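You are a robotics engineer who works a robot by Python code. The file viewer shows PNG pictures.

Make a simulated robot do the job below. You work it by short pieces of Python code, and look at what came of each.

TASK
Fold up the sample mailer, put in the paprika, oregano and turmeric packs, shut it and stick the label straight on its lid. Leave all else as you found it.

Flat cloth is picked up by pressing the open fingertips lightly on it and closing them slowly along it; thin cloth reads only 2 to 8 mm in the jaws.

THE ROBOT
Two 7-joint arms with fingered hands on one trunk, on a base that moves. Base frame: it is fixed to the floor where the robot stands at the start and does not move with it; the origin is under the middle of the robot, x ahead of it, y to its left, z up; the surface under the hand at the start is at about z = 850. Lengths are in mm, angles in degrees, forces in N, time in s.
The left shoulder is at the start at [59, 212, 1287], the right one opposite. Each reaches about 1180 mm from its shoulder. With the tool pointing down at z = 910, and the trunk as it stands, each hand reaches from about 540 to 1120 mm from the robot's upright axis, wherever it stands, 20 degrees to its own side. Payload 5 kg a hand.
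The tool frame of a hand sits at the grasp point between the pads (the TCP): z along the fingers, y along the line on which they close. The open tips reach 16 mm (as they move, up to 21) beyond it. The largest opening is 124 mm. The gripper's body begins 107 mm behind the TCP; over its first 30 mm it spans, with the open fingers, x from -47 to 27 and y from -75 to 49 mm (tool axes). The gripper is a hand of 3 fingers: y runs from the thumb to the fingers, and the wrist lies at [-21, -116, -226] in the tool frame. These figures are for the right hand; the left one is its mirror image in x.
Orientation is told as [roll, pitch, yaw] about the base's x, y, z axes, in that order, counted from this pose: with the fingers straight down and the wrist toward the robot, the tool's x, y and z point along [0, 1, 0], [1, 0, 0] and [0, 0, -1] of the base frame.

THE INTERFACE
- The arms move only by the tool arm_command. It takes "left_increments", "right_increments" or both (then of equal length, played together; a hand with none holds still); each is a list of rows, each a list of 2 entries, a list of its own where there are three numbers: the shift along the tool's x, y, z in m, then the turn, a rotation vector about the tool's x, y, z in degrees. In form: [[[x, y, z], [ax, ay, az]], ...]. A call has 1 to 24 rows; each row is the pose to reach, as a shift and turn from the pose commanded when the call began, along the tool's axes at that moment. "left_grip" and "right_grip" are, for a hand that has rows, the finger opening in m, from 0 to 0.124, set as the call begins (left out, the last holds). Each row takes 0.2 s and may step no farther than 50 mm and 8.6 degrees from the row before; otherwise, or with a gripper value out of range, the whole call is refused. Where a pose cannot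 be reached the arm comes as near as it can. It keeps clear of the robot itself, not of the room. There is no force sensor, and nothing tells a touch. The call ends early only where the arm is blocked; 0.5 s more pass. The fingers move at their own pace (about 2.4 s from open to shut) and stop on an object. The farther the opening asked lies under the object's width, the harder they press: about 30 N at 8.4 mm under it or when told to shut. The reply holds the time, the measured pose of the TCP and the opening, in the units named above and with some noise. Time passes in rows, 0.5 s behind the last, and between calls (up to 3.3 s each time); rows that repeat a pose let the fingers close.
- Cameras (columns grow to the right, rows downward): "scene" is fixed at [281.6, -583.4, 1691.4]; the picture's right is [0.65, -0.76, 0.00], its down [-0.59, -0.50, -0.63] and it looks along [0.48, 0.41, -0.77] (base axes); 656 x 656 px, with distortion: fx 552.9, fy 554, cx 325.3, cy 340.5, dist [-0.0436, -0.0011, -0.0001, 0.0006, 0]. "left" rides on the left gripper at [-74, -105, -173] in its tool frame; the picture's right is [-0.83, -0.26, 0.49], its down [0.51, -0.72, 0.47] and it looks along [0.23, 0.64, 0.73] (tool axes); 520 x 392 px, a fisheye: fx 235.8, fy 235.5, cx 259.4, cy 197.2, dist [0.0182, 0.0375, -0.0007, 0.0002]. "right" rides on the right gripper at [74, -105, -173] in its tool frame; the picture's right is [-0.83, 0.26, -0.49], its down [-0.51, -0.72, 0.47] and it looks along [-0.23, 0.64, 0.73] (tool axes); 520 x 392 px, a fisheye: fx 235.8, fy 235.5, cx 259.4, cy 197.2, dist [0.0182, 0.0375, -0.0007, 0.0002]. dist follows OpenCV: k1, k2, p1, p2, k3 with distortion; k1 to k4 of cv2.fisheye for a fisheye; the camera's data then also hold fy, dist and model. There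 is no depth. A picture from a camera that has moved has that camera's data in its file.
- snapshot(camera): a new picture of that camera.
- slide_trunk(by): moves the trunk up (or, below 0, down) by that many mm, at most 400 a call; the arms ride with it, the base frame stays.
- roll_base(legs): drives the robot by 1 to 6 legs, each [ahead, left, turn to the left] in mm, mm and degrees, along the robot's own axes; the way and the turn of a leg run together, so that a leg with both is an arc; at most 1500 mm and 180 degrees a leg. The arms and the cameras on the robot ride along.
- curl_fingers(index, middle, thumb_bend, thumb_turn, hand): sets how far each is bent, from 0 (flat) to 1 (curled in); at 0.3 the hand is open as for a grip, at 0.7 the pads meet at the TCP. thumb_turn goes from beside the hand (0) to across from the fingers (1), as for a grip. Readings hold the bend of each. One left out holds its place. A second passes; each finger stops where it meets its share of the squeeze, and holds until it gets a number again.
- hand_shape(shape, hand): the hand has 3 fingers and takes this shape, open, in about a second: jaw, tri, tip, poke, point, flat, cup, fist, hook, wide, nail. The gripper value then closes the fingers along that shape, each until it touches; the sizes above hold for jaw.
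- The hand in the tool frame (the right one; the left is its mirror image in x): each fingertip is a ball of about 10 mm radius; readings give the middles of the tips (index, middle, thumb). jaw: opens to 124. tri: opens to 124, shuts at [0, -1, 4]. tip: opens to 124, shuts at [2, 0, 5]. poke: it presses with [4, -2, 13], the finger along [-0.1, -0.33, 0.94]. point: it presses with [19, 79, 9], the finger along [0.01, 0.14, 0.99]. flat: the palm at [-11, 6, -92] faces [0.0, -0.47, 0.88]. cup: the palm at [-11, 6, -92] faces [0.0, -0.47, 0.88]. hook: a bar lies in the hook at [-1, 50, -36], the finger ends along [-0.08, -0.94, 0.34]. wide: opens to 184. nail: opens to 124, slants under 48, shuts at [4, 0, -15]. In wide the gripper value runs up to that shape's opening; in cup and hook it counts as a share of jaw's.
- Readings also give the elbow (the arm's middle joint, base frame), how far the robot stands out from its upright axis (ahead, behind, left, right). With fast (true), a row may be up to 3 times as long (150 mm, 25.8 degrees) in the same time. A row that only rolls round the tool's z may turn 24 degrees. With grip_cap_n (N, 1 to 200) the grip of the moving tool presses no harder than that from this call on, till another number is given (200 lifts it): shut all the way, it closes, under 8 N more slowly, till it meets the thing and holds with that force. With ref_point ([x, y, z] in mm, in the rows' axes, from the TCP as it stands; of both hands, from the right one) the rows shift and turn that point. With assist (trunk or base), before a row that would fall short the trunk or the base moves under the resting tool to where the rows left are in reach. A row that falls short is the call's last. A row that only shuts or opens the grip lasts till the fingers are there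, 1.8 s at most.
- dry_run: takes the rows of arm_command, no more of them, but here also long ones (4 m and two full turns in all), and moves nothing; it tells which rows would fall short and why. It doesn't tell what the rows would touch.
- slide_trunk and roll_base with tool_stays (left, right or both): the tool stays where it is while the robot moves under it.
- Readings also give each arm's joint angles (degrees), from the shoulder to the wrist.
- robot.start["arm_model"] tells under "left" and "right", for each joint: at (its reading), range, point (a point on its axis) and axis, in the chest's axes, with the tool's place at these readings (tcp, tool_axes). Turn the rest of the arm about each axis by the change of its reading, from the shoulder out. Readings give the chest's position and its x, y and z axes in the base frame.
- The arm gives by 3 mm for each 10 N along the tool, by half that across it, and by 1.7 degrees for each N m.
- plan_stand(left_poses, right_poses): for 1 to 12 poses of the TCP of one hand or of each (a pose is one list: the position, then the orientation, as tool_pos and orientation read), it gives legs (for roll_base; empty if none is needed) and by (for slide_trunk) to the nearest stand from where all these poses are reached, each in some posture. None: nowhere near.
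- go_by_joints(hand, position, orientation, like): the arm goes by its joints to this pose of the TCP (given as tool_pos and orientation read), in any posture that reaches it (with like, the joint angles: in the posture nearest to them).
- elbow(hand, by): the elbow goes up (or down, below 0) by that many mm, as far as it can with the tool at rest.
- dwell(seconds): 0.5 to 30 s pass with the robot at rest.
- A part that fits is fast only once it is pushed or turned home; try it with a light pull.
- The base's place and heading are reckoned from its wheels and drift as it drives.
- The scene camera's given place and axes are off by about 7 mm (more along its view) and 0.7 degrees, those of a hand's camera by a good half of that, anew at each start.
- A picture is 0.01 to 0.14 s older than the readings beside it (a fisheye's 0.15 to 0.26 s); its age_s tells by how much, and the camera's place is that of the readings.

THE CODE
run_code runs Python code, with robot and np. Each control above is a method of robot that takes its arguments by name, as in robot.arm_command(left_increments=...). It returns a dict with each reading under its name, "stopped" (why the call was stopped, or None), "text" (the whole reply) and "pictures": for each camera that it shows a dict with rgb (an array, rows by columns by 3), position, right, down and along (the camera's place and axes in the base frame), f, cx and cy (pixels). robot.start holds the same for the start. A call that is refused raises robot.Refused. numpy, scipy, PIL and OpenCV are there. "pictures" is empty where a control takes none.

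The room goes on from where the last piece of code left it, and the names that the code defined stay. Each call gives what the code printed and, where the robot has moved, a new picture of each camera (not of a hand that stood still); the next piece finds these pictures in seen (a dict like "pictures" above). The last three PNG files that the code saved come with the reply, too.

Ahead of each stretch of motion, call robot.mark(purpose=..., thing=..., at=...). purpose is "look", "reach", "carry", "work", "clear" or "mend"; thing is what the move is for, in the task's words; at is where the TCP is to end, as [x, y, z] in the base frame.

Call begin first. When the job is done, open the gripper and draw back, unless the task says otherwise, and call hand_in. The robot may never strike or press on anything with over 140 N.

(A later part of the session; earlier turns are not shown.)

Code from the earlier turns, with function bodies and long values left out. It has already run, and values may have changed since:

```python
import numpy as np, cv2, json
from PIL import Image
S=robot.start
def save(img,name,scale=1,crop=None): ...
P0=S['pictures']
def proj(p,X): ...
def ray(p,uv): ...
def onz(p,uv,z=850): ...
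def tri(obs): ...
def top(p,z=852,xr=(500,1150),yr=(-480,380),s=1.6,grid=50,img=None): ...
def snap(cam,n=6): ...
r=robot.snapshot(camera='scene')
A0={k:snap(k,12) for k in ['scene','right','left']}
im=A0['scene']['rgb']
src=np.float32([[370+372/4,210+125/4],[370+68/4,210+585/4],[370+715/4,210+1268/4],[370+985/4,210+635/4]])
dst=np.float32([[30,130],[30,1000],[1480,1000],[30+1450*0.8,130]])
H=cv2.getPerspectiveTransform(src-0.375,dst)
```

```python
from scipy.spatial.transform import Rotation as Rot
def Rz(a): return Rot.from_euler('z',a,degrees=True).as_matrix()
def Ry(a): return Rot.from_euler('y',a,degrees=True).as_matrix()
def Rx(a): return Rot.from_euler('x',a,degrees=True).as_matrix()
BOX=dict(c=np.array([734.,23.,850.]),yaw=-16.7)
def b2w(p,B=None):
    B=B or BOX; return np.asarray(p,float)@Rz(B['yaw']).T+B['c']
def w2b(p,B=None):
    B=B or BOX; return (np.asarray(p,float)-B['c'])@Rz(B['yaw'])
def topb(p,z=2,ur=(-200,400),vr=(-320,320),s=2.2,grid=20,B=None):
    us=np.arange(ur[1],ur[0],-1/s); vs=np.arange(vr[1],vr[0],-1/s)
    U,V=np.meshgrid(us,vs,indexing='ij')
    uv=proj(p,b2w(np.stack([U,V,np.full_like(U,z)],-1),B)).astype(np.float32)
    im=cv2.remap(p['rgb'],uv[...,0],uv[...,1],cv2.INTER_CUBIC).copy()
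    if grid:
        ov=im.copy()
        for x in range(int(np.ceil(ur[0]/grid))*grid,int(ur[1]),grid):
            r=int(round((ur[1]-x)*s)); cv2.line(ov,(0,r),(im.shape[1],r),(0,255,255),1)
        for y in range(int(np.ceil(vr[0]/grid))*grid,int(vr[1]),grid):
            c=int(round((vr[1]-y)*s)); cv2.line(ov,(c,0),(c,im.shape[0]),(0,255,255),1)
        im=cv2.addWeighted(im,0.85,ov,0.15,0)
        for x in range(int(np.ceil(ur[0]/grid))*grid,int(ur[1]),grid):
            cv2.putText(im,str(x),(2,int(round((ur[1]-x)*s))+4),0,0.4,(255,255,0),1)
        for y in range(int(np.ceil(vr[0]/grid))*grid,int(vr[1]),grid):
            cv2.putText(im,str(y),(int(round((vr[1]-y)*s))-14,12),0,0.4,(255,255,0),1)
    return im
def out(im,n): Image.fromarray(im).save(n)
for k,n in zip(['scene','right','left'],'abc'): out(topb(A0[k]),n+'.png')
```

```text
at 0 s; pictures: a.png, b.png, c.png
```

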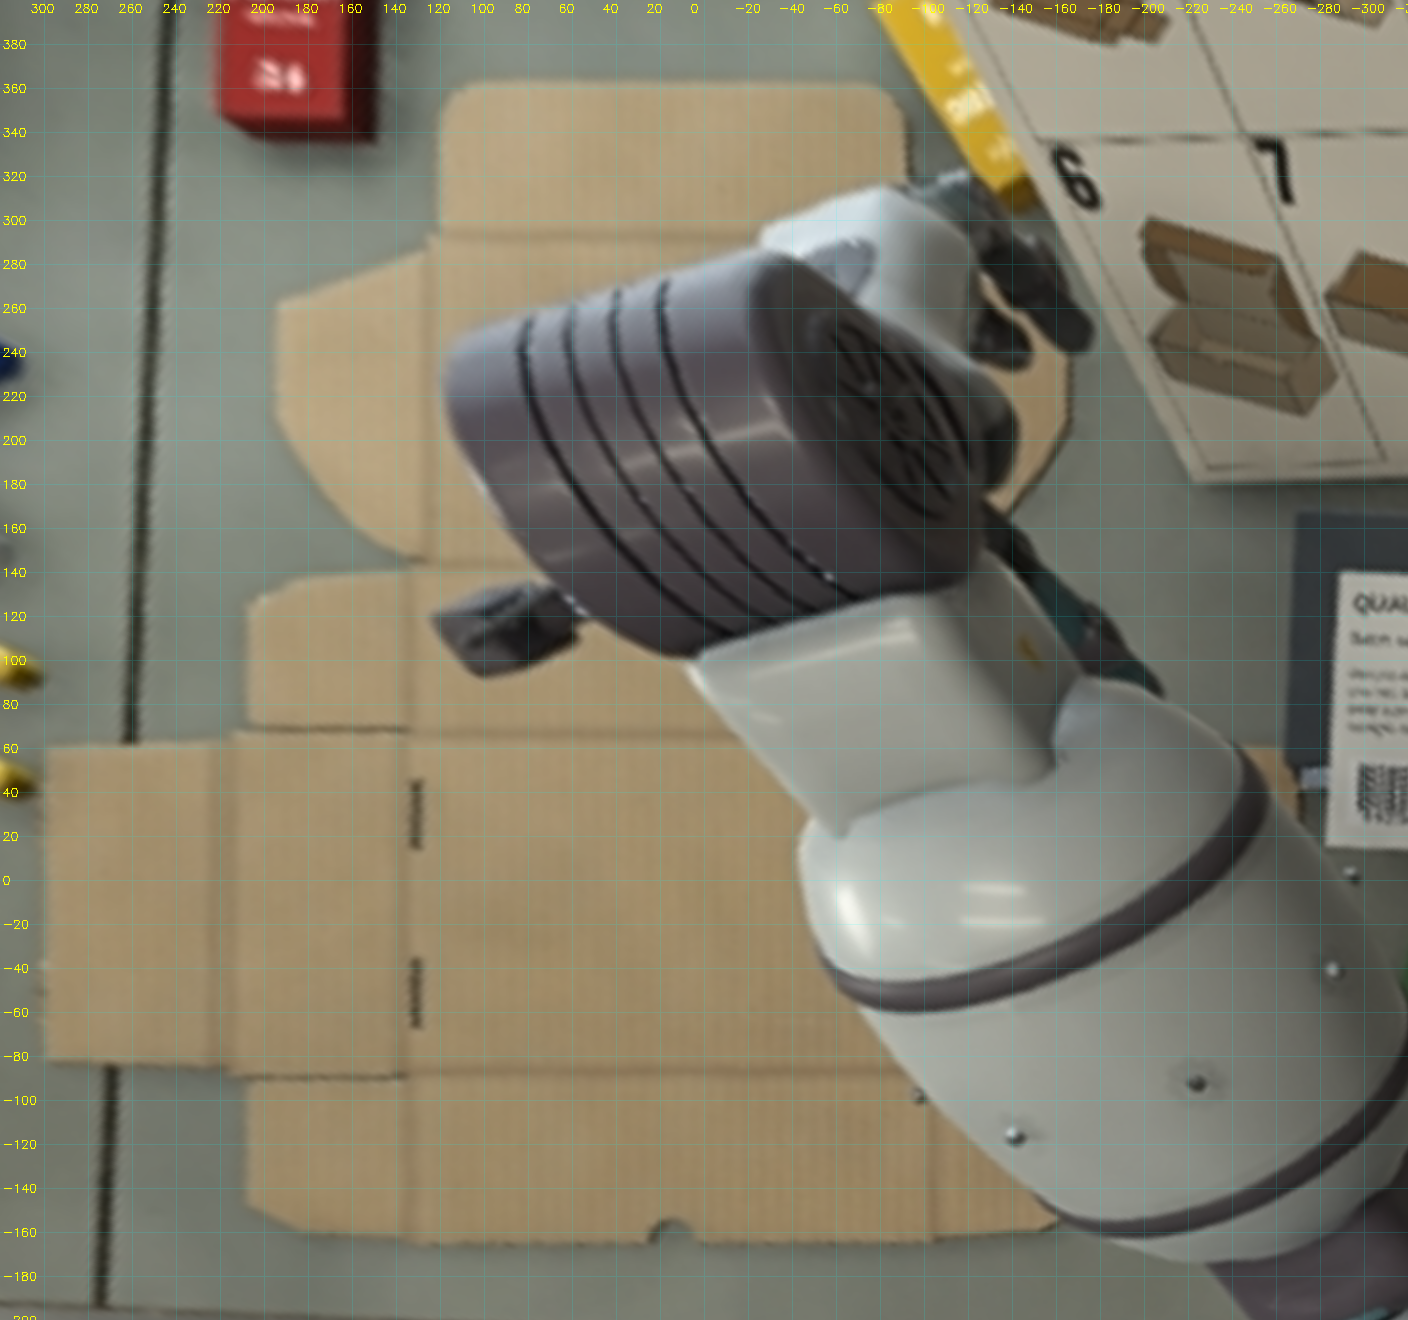

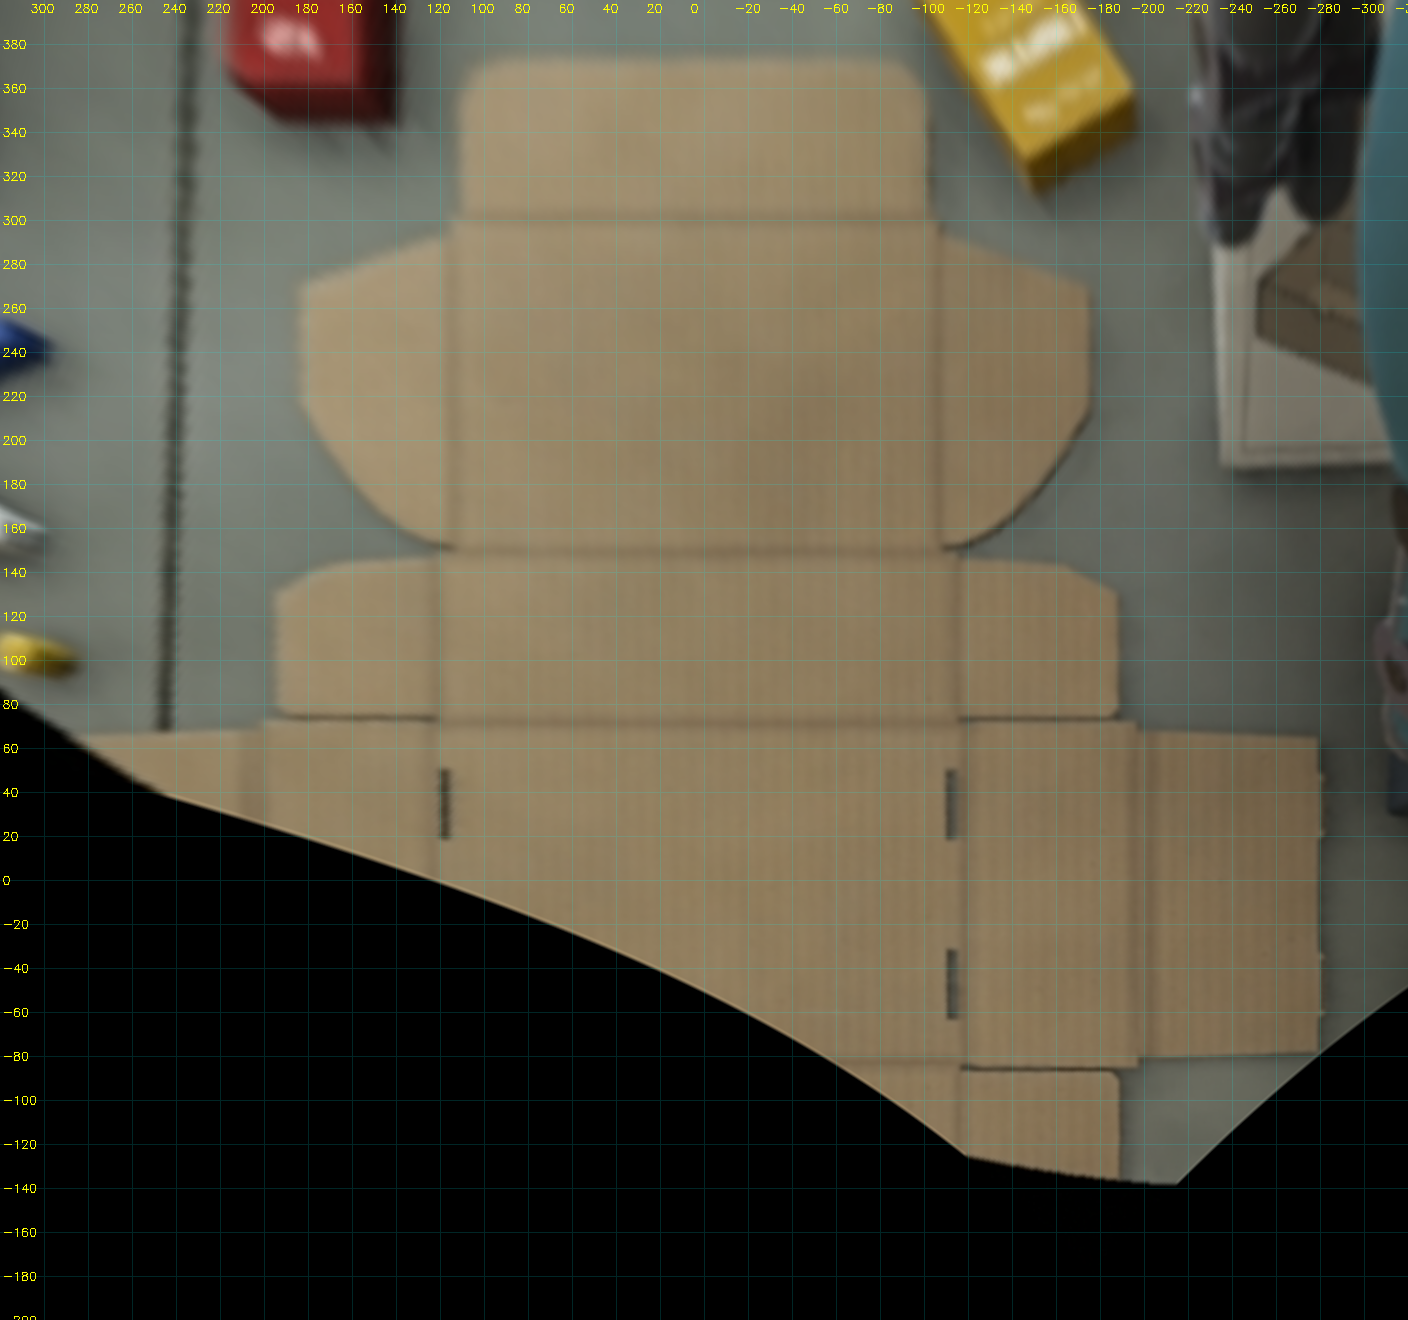

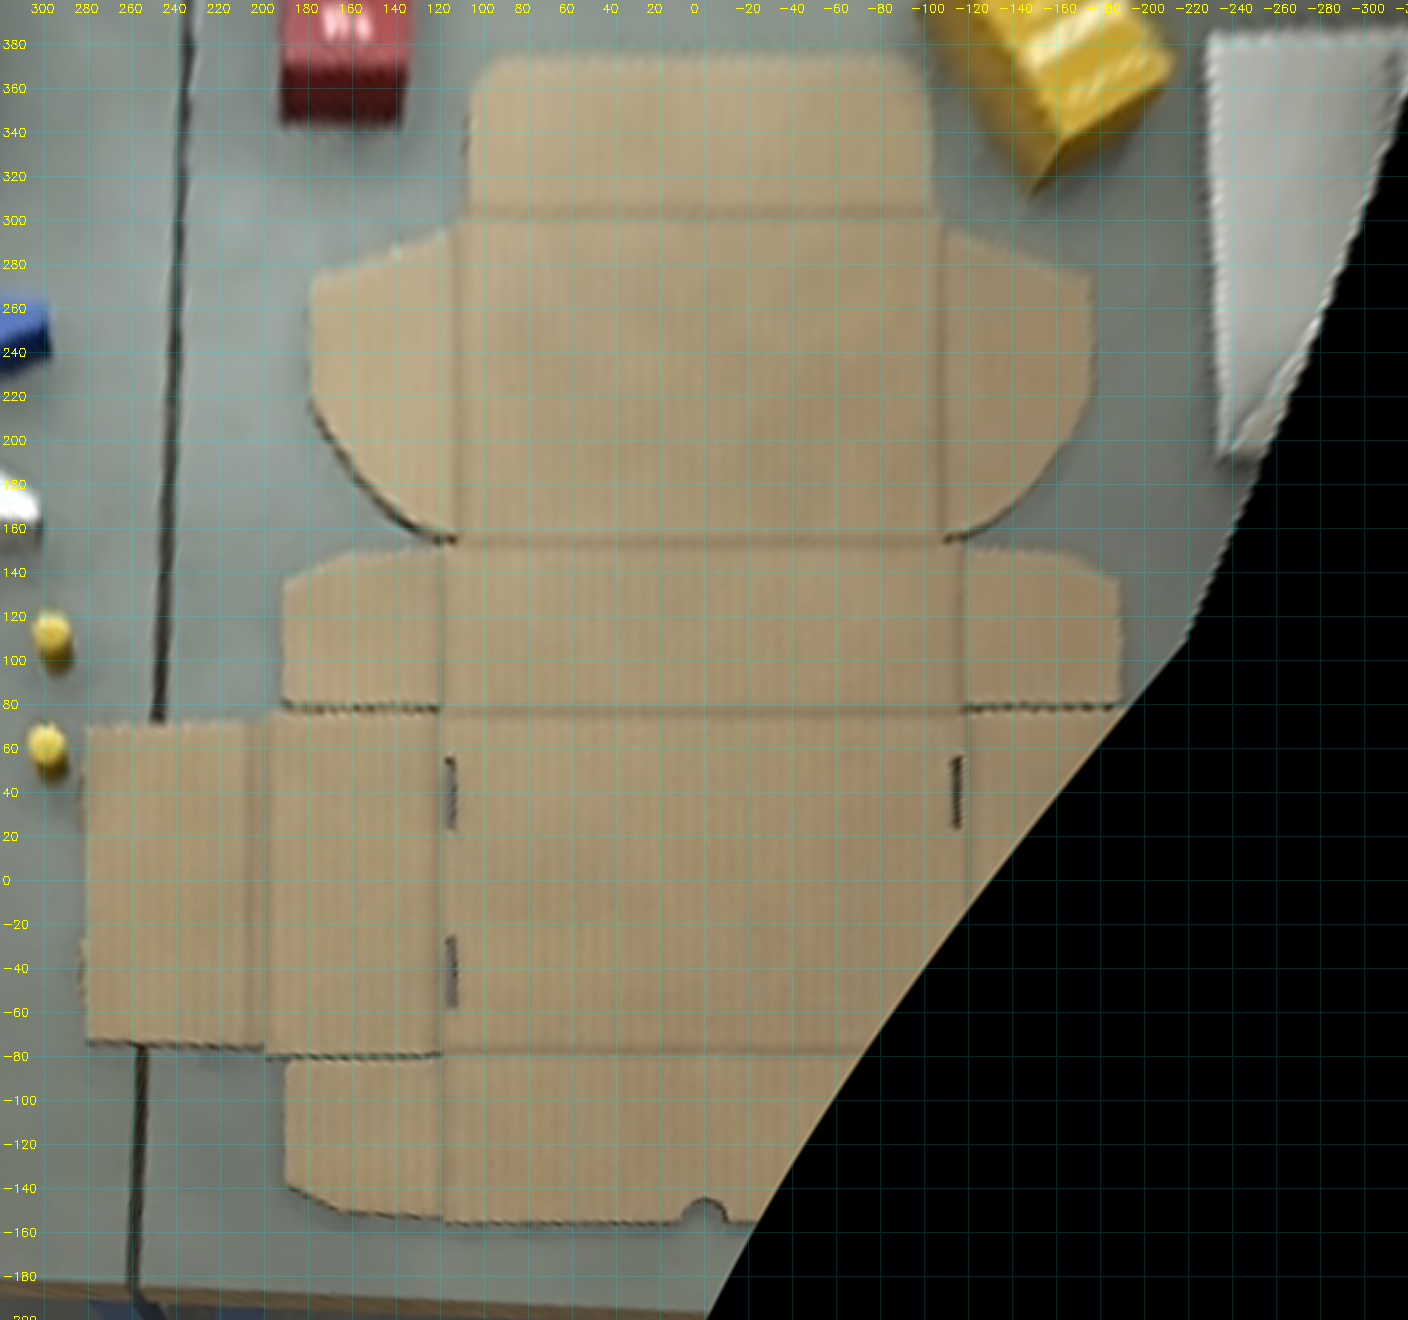

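```python
from scipy.optimize import least_squares
AM=S['arm_model']
R0=np.array([[0,1,0],[1,0,0],[0,0,-1.]]).T   # columns: tool axes at zero orientation
def ori2R(o): return Rot.from_euler('xyz',o,degrees=True).as_matrix()@R0
def R2ori(R): return Rot.from_matrix(R@R0.T).as_euler('xyz',degrees=True)
def fk(h,q,chest):
    m=AM[h]; T=np.eye(4); pts=[]
    for i in range(7):
        a=np.array(m['axis'][i]);a/=np.linalg.norm(a);p=np.array(m['point'][i])
        pts.append(T[:3,:3]@p+T[:3,3])
        R=Rot.from_rotvec(a*np.radians(q[i]-m['at'][i])).as_matrix()
        Ti=np.eye(4);Ti[:3,:3]=R;Ti[:3,3]=p-R@p;T=T@Ti
    cp,cR=chest
    pos=cR@(T[:3,:3]@np.array(m['tcp'])+T[:3,3])+cp
    R=cR@T[:3,:3]@np.array(m['tool_axes']).T
    return pos,R,np.array(pts)@cR.T+cp
def chest_of(r): return np.array(r['chest position']),np.array(r['chest axes']).T
def ik(h,pos,R,chest,q0=None,w=0.02):
    m=AM[h]; q0=np.array(m['at'] if q0 is None else q0,float); lo,hi=np.array(m['range']).T
    def f(q):
        p,Rr,_=fk(h,q,chest)
        return np.r_[p-pos,np.degrees(Rot.from_matrix(Rr@R.T).as_rotvec())*4,w*(q-q0)]
    s=least_squares(f,np.clip(q0,lo+3.1,hi-3.1),bounds=(lo+3,hi-3))
    return s.x,np.linalg.norm(s.fun[:6])
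ch=chest_of(S)
for h in ['left','right']:
    p,R,pts=fk(h,S[h+'_joint angles'],ch); print(p.round(1),R2ori(R).round(1));print(pts.round(0))
L,Rr,Sc=A0['left'],A0['right'],A0['scene']
# paprika / turmeric top corners
for name,obs in dict(pap_a=[(L,(290+154/4-.4,292/4-.4)),(Rr,(433/3-.3,152/3-.3))],pap_b=[(L,(290+226/4-.4,267/4-.4)),(Rr,(470/3-.3,177/3-.3))],
   tur_a=[(L,(290+498/4-.4,137/4-.4)),(Rr,(732/3-.3,347/3-.3))],tur_b=[(L,(290+626/4-.4,160/4-.4)),(Rr,(712/3-.3,443/3-.3))],tur_c=[(L,(290+659/4-.4,126/4-.4)),(Rr,(796/3-.3,470/3-.3))]).items():
    X,e=tri(obs); print(name,X.round(1),w2b(X).round(1),np.round(e,1))
save(Sc['rgb'],'a.png',6,(255,360,450,510))
save(Rr['rgb'],'b.png',7,(185,280,350,392))
```

```text
[ 654.3  378.4 1051.6] [-0. -0.  0.]
[[  60.  129. 1288.]
 [  60.  212. 1288.]
 [ 102.  314. 1195.]
 [ 232.  551.  995.]
 [ 348.  517. 1077.]
 [ 538.  400. 1277.]
 [ 571.  400. 1233.]]
[ 757.1 -262.2  986.7] [-0.   0.1 -0. ]
[[  60. -127. 1288.]
 [  60. -211. 1288.]
 [ 132. -230. 1165.]
 [ 331. -276.  897.]
 [ 449. -282.  982.]
 [ 642. -284. 1212.]
 [ 675. -284. 1168.]]
pap_a [1117.8  106.1  864.6] [343.8 189.9  14.6] [3.2 3.2]
pap_b [1098.1   57.4  869.5] [338.9 137.6  19.5] [0.2 0.2]
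tur_a [1086.2 -184.3  865.8] [396.9 -97.4  15.8] [0.8 0.8]
tur_b [ 985.3 -206.9  868.7] [ 306.7 -148.    18.7] [1.9 1.9]
tur_c [1004.9 -263.3  868.1] [ 341.7 -196.4   18.1] [0.2 0.2]
at 0 s; pictures: a.png, b.png
```

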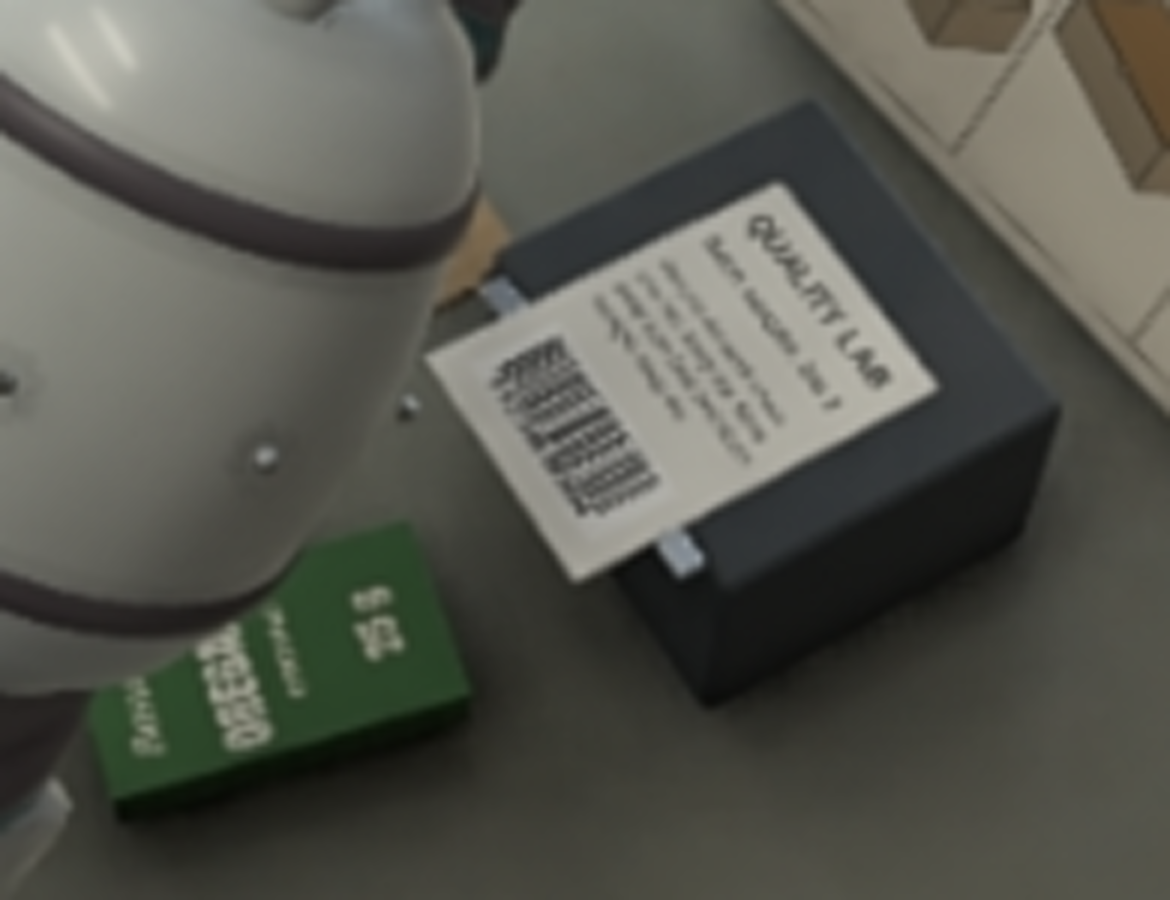

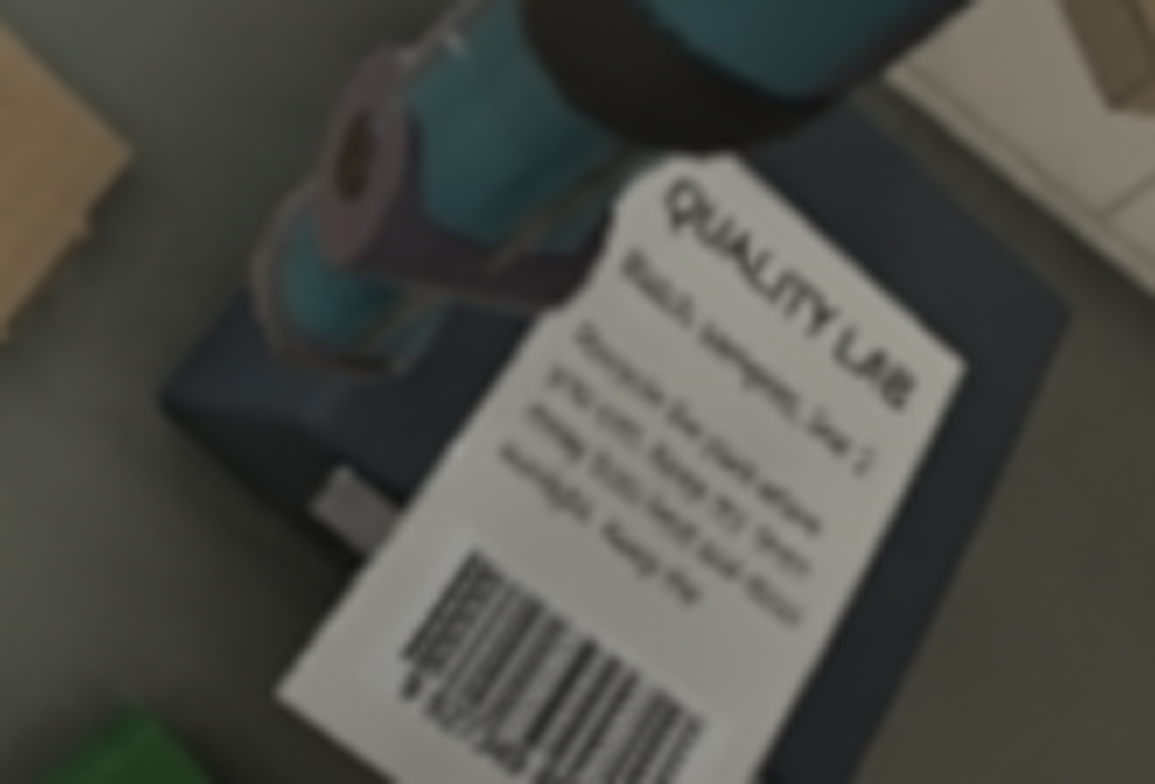

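```python
def rp(p,c,r): return proj(p,b2w([400-r/2.2,320-c/2.2,2]))
obs0={'scene':dict(slLB=(417,814),slLF=(416,993),cBL=(406,729),cFL=(406,1076),dcL=(277,304),drL=(428,562),notch=(672,1220),iLF=(46,1059),iLB=(48,749)),
'right':dict(slLB=(445,804),slRB=(951,805),slRF=(952,984),cBL=(436,717),cBR=(958,718),cFR=(961,1068),dcL=(300,286),dcR=(1090,290),drL=(458,548),drR=(941,548),iRB=(1318,739),iRF=(1318,1052)),
'left':dict(slLB=(451,793),slLF=(452,972),slRB=(957,793),cBL=(440,708),cFL=(441,1055),cBR=(961,709),dcL=(311,277),dcR=(1091,279),drL=(459,541),drR=(944,541),notch=(704,1198),iLF=(86,1042),iLB=(85,728))}
obs0={k:{n:rp(A0[k],*cr) for n,cr in d.items()} for k,d in obs0.items()}
def model(d):
    su,sv,cu,cv_,du,dv,ru,rv,nu,iu,iv=d
    return dict(slLB=(su,sv),slLF=(-su,sv),slRB=(su,-sv),slRF=(-su,-sv),cBL=(cu,cv_),cFL=(-cu,cv_),cBR=(cu,-cv_),cFR=(-cu,-cv_),dcL=(du,dv),dcR=(du,-dv),drL=(ru,rv),drR=(ru,-rv),notch=(nu,0),iLF=(-iu,iv),iLB=(iu,iv),iRF=(-iu,-iv),iRB=(iu,-iv))
def corr(p,x):
    # x: shift and turn in the camera's own axes
    q=dict(p); Rc=np.array([p['right'],p['down'],p['along']]).T
    q['position']=p['position']+Rc@x[:3]; Rn=Rc@Rot.from_rotvec(np.radians(x[3:6])).as_matrix()
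    q['right'],q['down'],q['along']=Rn.T; return q
sig={'scene':[5,5,8,.45,.45,.45],'right':[2.5,2.5,4,.25,.25,.25],'left':[2.5,2.5,4,.25,.25,.25]}
def res(x):
    B=dict(c=x[:3],yaw=x[3]); M=model(x[4:15]); r=[]
    for i,k in enumerate(['scene','right','left']):
        c=x[15+6*i:21+6*i]; p=corr(A0[k],c); r+=list(c/np.array(sig[k]))
        for n,uv in obs0[k].items(): r+=list((proj(p,b2w([*M[n],0],B))-uv)/0.4)
    r.append((x[2]-852)/3)
    return np.array(r)
x0=np.r_[734,23,852,-16.7,40,115,78,120,272,178,154,110,-145,71,281,np.zeros(18)]
s=least_squares(res,x0); x=s.x
print(x[:4].round(2),x[4:15].round(1),x[15:].reshape(3,6).round(2),np.sqrt(np.mean(s.fun**2)))
print(np.sqrt(np.diag(np.linalg.inv(s.jac.T@s.jac)))[:4])
CORR={k:x[15+6*i:21+6*i].copy() for i,k in enumerate(['scene','right','left'])}
BOX=dict(c=np.array([x[0],x[1],x[2]-1.7]),yaw=x[3]); BOX0=dict(BOX)
C0={k:corr(A0[k],CORR[k]) for k in A0}
def sc(c,r): return (255+(c+.5)/6-.5,360+(r+.5)/6-.5)
def rc(c,r): return (185+(c+.5)/7-.5,280+(r+.5)/7-.5)
for name,a,b in [('label far right',(939,386),(967,363)),('label near left',(424,357),(274,692)),('disp top far right',(1060,405),(1071,311)),('oreg',(408,521),(140,706))]:
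    X,e=tri([(C0['scene'],sc(*a)),(C0['right'],rc(*b))]); print(name,w2b(X).round(1),np.round(e,1))
for name,a,z in [('lab FL',(779,180),60),('lab NR',(576,583),60),('disp FL',(806,98),60),('disp NR',(722,590),60),('disp NL',(494,262),60),('disp NR bot',(708,706),0),('disp FR bot',(1022,537),0),('or1',(408,521),18),('or2',(470,692),18),('or3',(114,798),18)]:
    print(name,w2b(onz(C0['scene'],sc(*a),850+z)).round(1))
print('board bl',w2b(onz(C0['scene'],(382,357),852)).round(0),'br',w2b(onz(C0['scene'],(551,535),852)).round(0))
X,e=tri([(C0['scene'],(466.4,220.9)),(C0['right'],(373.4,72.7))]);print('board top left',w2b(X).round(0),e)
```

```text
[728.83  25.25 853.77 -16.71] [  40.2  113.9   78.5  117.9  271.1  176.2  154.8  109.1 -142.7   70.4
  278.7] [[ 1.75  0.39 -1.5  -0.27  0.47 -0.11]
 [-0.03 -0.74  2.64 -0.1  -0.19 -0.08]
 [ 0.53  1.52 -0.42  0.02  0.16  0.14]] 0.6061246623707573
[2.38487304 1.84887466 2.28615319 0.1628982 ]
label far right [ 112.9 -411.7   73.3] [0.4 0.4]
label near left [   2.3 -329.6   72. ] [0.1 0.1]
disp top far right [ 137.4 -432.8   71. ] [0.3 0.3]
oreg [  -9.2 -339.2    7.1] [0.6 0.6]
lab FL [ 123.4 -328.3   57.9]
lab NR [   3.5 -400.9   57.9]
disp FL [ 147.  -309.7   57.9]
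disp NR [  34.3 -423.1   57.9]
disp NL [  40.1 -307.5   57.9]
disp NR bot [  32.5 -427.    -2.1]
disp FR bot [ 137.6 -433.5   -2.1]
or1 [ -11.2 -343.3   15.9]
or2 [ -24.9 -395.3   15.9]
or3 [-120.1 -370.1   15.9]
board bl [ 192. -237.   -0.] br [ 207. -656.   -0.]
board top left [ 340. -232.  262.] [1.9392860049480565, 1.939286004948251]
at 0 s; pictures: none, as the robot has not moved
```

```python
def Rb(o,B=None):
    B=B or BOX; return Rz(B['yaw'])@ori2R(o)
def stand_chest(u,v,head=0,dz=0):
    p=b2w([u,v,0]);p[2]=0; Rm=Rz(BOX['yaw']+head)
    return p+Rm@np.array([43.2,0,1295.3+dz]),Rm@ch[1]
def scan(chest,tag):
    print(tag)
    for h,sg in [('left',1),('right',-1)]:
        for pos in [(-60,0,10),(0,sg*110,40),(240,sg*150,10)]:
            q=np.array(AM[h]['at']); o=[]
            for yaw in [0,30,60,90,110]:
                q,e=ik(h,b2w(pos),Rb([0,0,-sg*yaw]),chest,q)
                el=w2b(fk(h,q,chest)[2][3])
                o.append(f"{yaw}:e{e:.0f} q5 {q[4]:.0f} q6 {q[5]:.0f} q7 {q[6]:.0f} el{el.round(-1).astype(int).tolist()}")
            print(h,pos,' | '.join(o))
scan(ch,'now'); scan(stand_chest(-680,0),'square')
```

```text
now
left (-60, 0, 10) 0:e0 q5 19 q6 -87 q7 25 el[-530, 190, 40] | 30:e0 q5 42 q6 -80 q7 -4 el[-530, 230, 60] | 60:e0 q5 63 q6 -84 q7 -35 el[-490, 240, 80] | 90:e0 q5 76 q6 -95 q7 -63 el[-450, 230, 110] | 110:e0 q5 81 q6 -104 q7 -79 el[-410, 220, 130]
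left (0, 110, 40) 0:e0 q5 28 q6 -84 q7 16 el[-500, 230, 70] | 30:e0 q5 50 q6 -81 q7 -15 el[-490, 260, 90] | 60:e0 q5 67 q6 -89 q7 -47 el[-460, 260, 120] | 90:e0 q5 77 q6 -102 q7 -74 el[-410, 240, 150] | 110:e0 q5 79 q6 -110 q7 -92 el[-370, 230, 180]
left (240, 150, 10) 0:e0 q5 27 q6 -63 q7 -1 el[-320, 150, 190] | 30:e0 q5 46 q6 -66 q7 -44 el[-280, 140, 240] | 60:e23 q5 52 q6 -71 q7 -84 el[-250, 120, 330] | 90:e62 q5 51 q6 -82 q7 -108 el[-240, 120, 340] | 110:e84 q5 47 q6 -89 q7 -124 el[-240, 110, 340]
right (-60, 0, 10) 0:e0 q5 -27 q6 -98 q7 33 el[-450, -280, -10] | 30:e0 q5 -2 q6 -92 q7 12 el[-410, -330, -10] | 60:e0 q5 23 q6 -90 q7 -12 el[-370, -370, 0] | 90:e0 q5 43 q6 -94 q7 -37 el[-320, -380, 30] | 110:e0 q5 54 q6 -100 q7 -53 el[-290, -380, 50]
right (0, -110, 40) 0:e0 q5 -19 q6 -99 q7 24 el[-410, -320, -10] | 30:e0 q5 6 q6 -95 q7 2 el[-390, -370, 0] | 60:e0 q5 30 q6 -96 q7 -21 el[-350, -410, 10] | 90:e0 q5 48 q6 -102 q7 -45 el[-310, -420, 40] | 110:e0 q5 57 q6 -108 q7 -60 el[-280, -410, 60]
right (240, -150, 10) 0:e0 q5 -10 q6 -80 q7 20 el[-260, -320, 80] | 30:e0 q5 14 q6 -77 q7 -10 el[-250, -360, 90] | 60:e0 q5 33 q6 -82 q7 -41 el[-210, -380, 120] | 90:e0 q5 45 q6 -91 q7 -72 el[-170, -370, 190] | 110:e0 q5 47 q6 -95 q7 -94 el[-130, -350, 260]
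square
left (-60, 0, 10) 0:e0 q5 2 q6 -99 q7 43 el[-420, 320, 10] | 30:e0 q5 25 q6 -85 q7 20 el[-410, 380, 40] | 60:e0 q5 49 q6 -80 q7 -10 el[-380, 410, 60] | 90:e0 q5 68 q6 -85 q7 -40 el[-350, 400, 90] | 110:e0 q5 77 q6 -93 q7 -58 el[-320, 380, 100]
left (0, 110, 40) 0:e0 q5 13 q6 -95 q7 36 el[-400, 380, 40] | 30:e0 q5 36 q6 -84 q7 10 el[-400, 430, 70] | 60:e0 q5 58 q6 -83 q7 -21 el[-380, 440, 90] | 90:e0 q5 74 q6 -92 q7 -50 el[-340, 430, 110] | 110:e0 q5 80 q6 -101 q7 -68 el[-310, 410, 130]
left (240, 150, 10) 0:e0 q5 17 q6 -75 q7 23 el[-280, 320, 120] | 30:e0 q5 40 q6 -71 q7 -12 el[-270, 340, 140] | 60:e0 q5 57 q6 -77 q7 -49 el[-230, 330, 170] | 90:e0 q5 64 q6 -89 q7 -85 el[-180, 280, 250] | 110:e12 q5 62 q6 -93 q7 -112 el[-150, 230, 330]
right (-60, 0, 10) 0:e0 q5 -14 q6 -96 q7 17 el[-500, -160, -30] | 30:e0 q5 12 q6 -93 q7 -4 el[-480, -220, -20] | 60:e0 q5 36 q6 -95 q7 -27 el[-440, -260, -10] | 90:e0 q5 53 q6 -103 q7 -50 el[-390, -280, 20] | 110:e0 q5 62 q6 -109 q7 -64 el[-360, -280, 40]
right (0, -110, 40) 0:e0 q5 -4 q6 -97 q7 9 el[-450, -200, -10] | 30:e0 q5 21 q6 -96 q7 -13 el[-430, -250, -10] | 60:e0 q5 42 q6 -101 q7 -36 el[-400, -290, 20] | 90:e0 q5 57 q6 -110 q7 -59 el[-360, -300, 50] | 110:e0 q5 69 q6 -112 q7 -71 el[-320, -340, 80]
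right (240, -150, 10) 0:e0 q5 -0 q6 -78 q7 5 el[-290, -210, 80] | 30:e0 q5 22 q6 -79 q7 -26 el[-270, -240, 100] | 60:e0 q5 38 q6 -86 q7 -57 el[-230, -260, 150] | 90:e0 q5 45 q6 -94 q7 -89 el[-180, -250, 240] | 110:e12 q5 44 q6 -94 q7 -112 el[-150, -230, 330]
at 0 s; pictures: none, as the robot has not moved
```

```python
tgt=b2w([-650,-15,0]); x0_,y0_,h0=S['robot x, y, heading']
th=BOX['yaw']-h0
d=(Rz(-h0-th/2)@np.array([tgt[0]-x0_,tgt[1]-y0_,0]))[:2]*(np.radians(th)/2)/np.sin(np.radians(th)/2)
print(d,th)
robot.mark(purpose='reach',thing='sample mailer',at=(b2w([106,-279,0])+[0,0,133]).round().tolist())
r=robot.roll_base(legs=[[float(d[0]),float(d[1]),float(th)]]); print(r['text']); LAST=r
```

```text
[ 74.02125562 209.55189834] -16.513034905760904
clock: 2.9
left_tool_pos: [838.7, 373.1, 1051.7]
left_orientation: [0.1, 0.0, -16.5]
left_grip_width: 123.5
left_shape: jaw
left_bend: [0.3, 0.3, 0.3, 0.97]
left_fingertips: [[-9.0, 70.8, 4.5], [15.9, 71.0, 5.2], [0.2, -71.8, 2.1]]
left_joint angles: [47.1, 45.2, -2.0, 121.4, 43.8, -98.7, 23.3]
left_elbow: [481.7, 658.5, 993.2]
right_tool_pos: [755.7, -270.6, 985.9]
right_orientation: [0.0, 0.1, -16.6]
right_grip_width: 123.6
right_shape: jaw
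right_bend: [0.3, 0.3, 0.3, 0.97]
right_fingertips: [[8.9, 70.8, 4.2], [-16.5, 71.5, 4.3], [0.1, -71.8, 1.6]]
right_joint angles: [53.1, 7.6, 3.0, 109.4, 8.1, -103.1, -0.3]
right_elbow: [339.1, -163.0, 894.6]
trunk travel left (down, up): [-477.0, 87.0]
robot x, y, heading: [107.0, 195.1, -16.8]
stands out: [853.0, 260.0, 645.0, 355.0]
chest position: [142.3, 185.8, 1294.5]
chest axes: [[0.8843, -0.2623, -0.3863], [0.2842, 0.9588, -0.0004], [0.3705, -0.1094, 0.9224]]
at 3 s; pictures: scene, right, left
```

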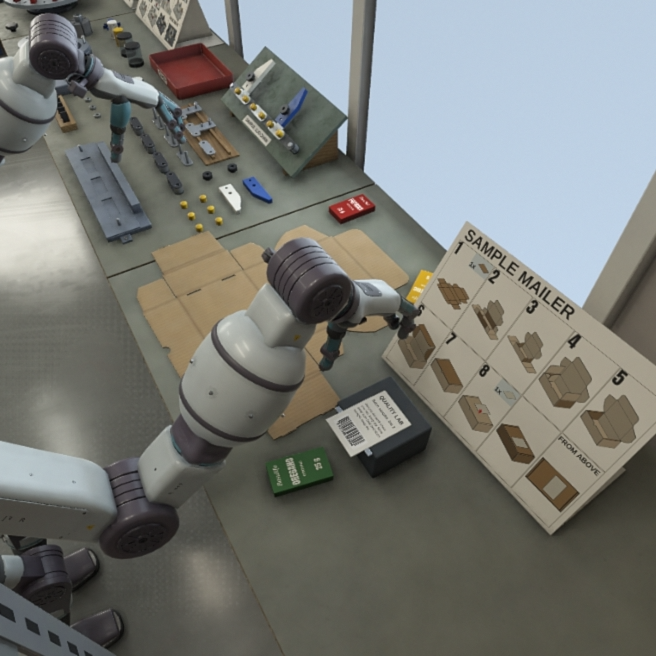

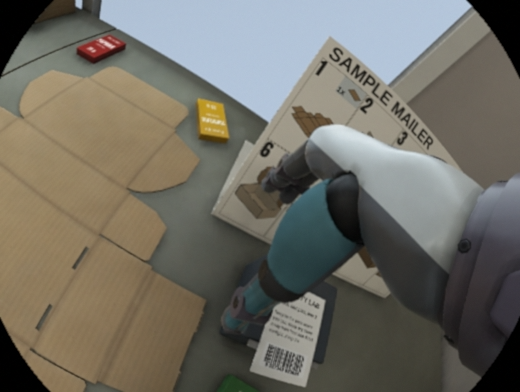

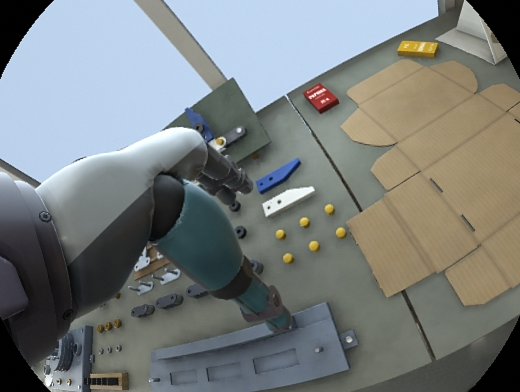

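```python
A1={k:snap(k,8) for k in ['scene','right','left']}
C1={k:corr(A1[k],CORR[k]) for k in A1}
for k,n in zip(['scene','right','left'],'abc'): out(topb(C1[k],z=1.7),n+'.png')
```

```text
at 3 s; pictures: a.png, b.png, c.png
```

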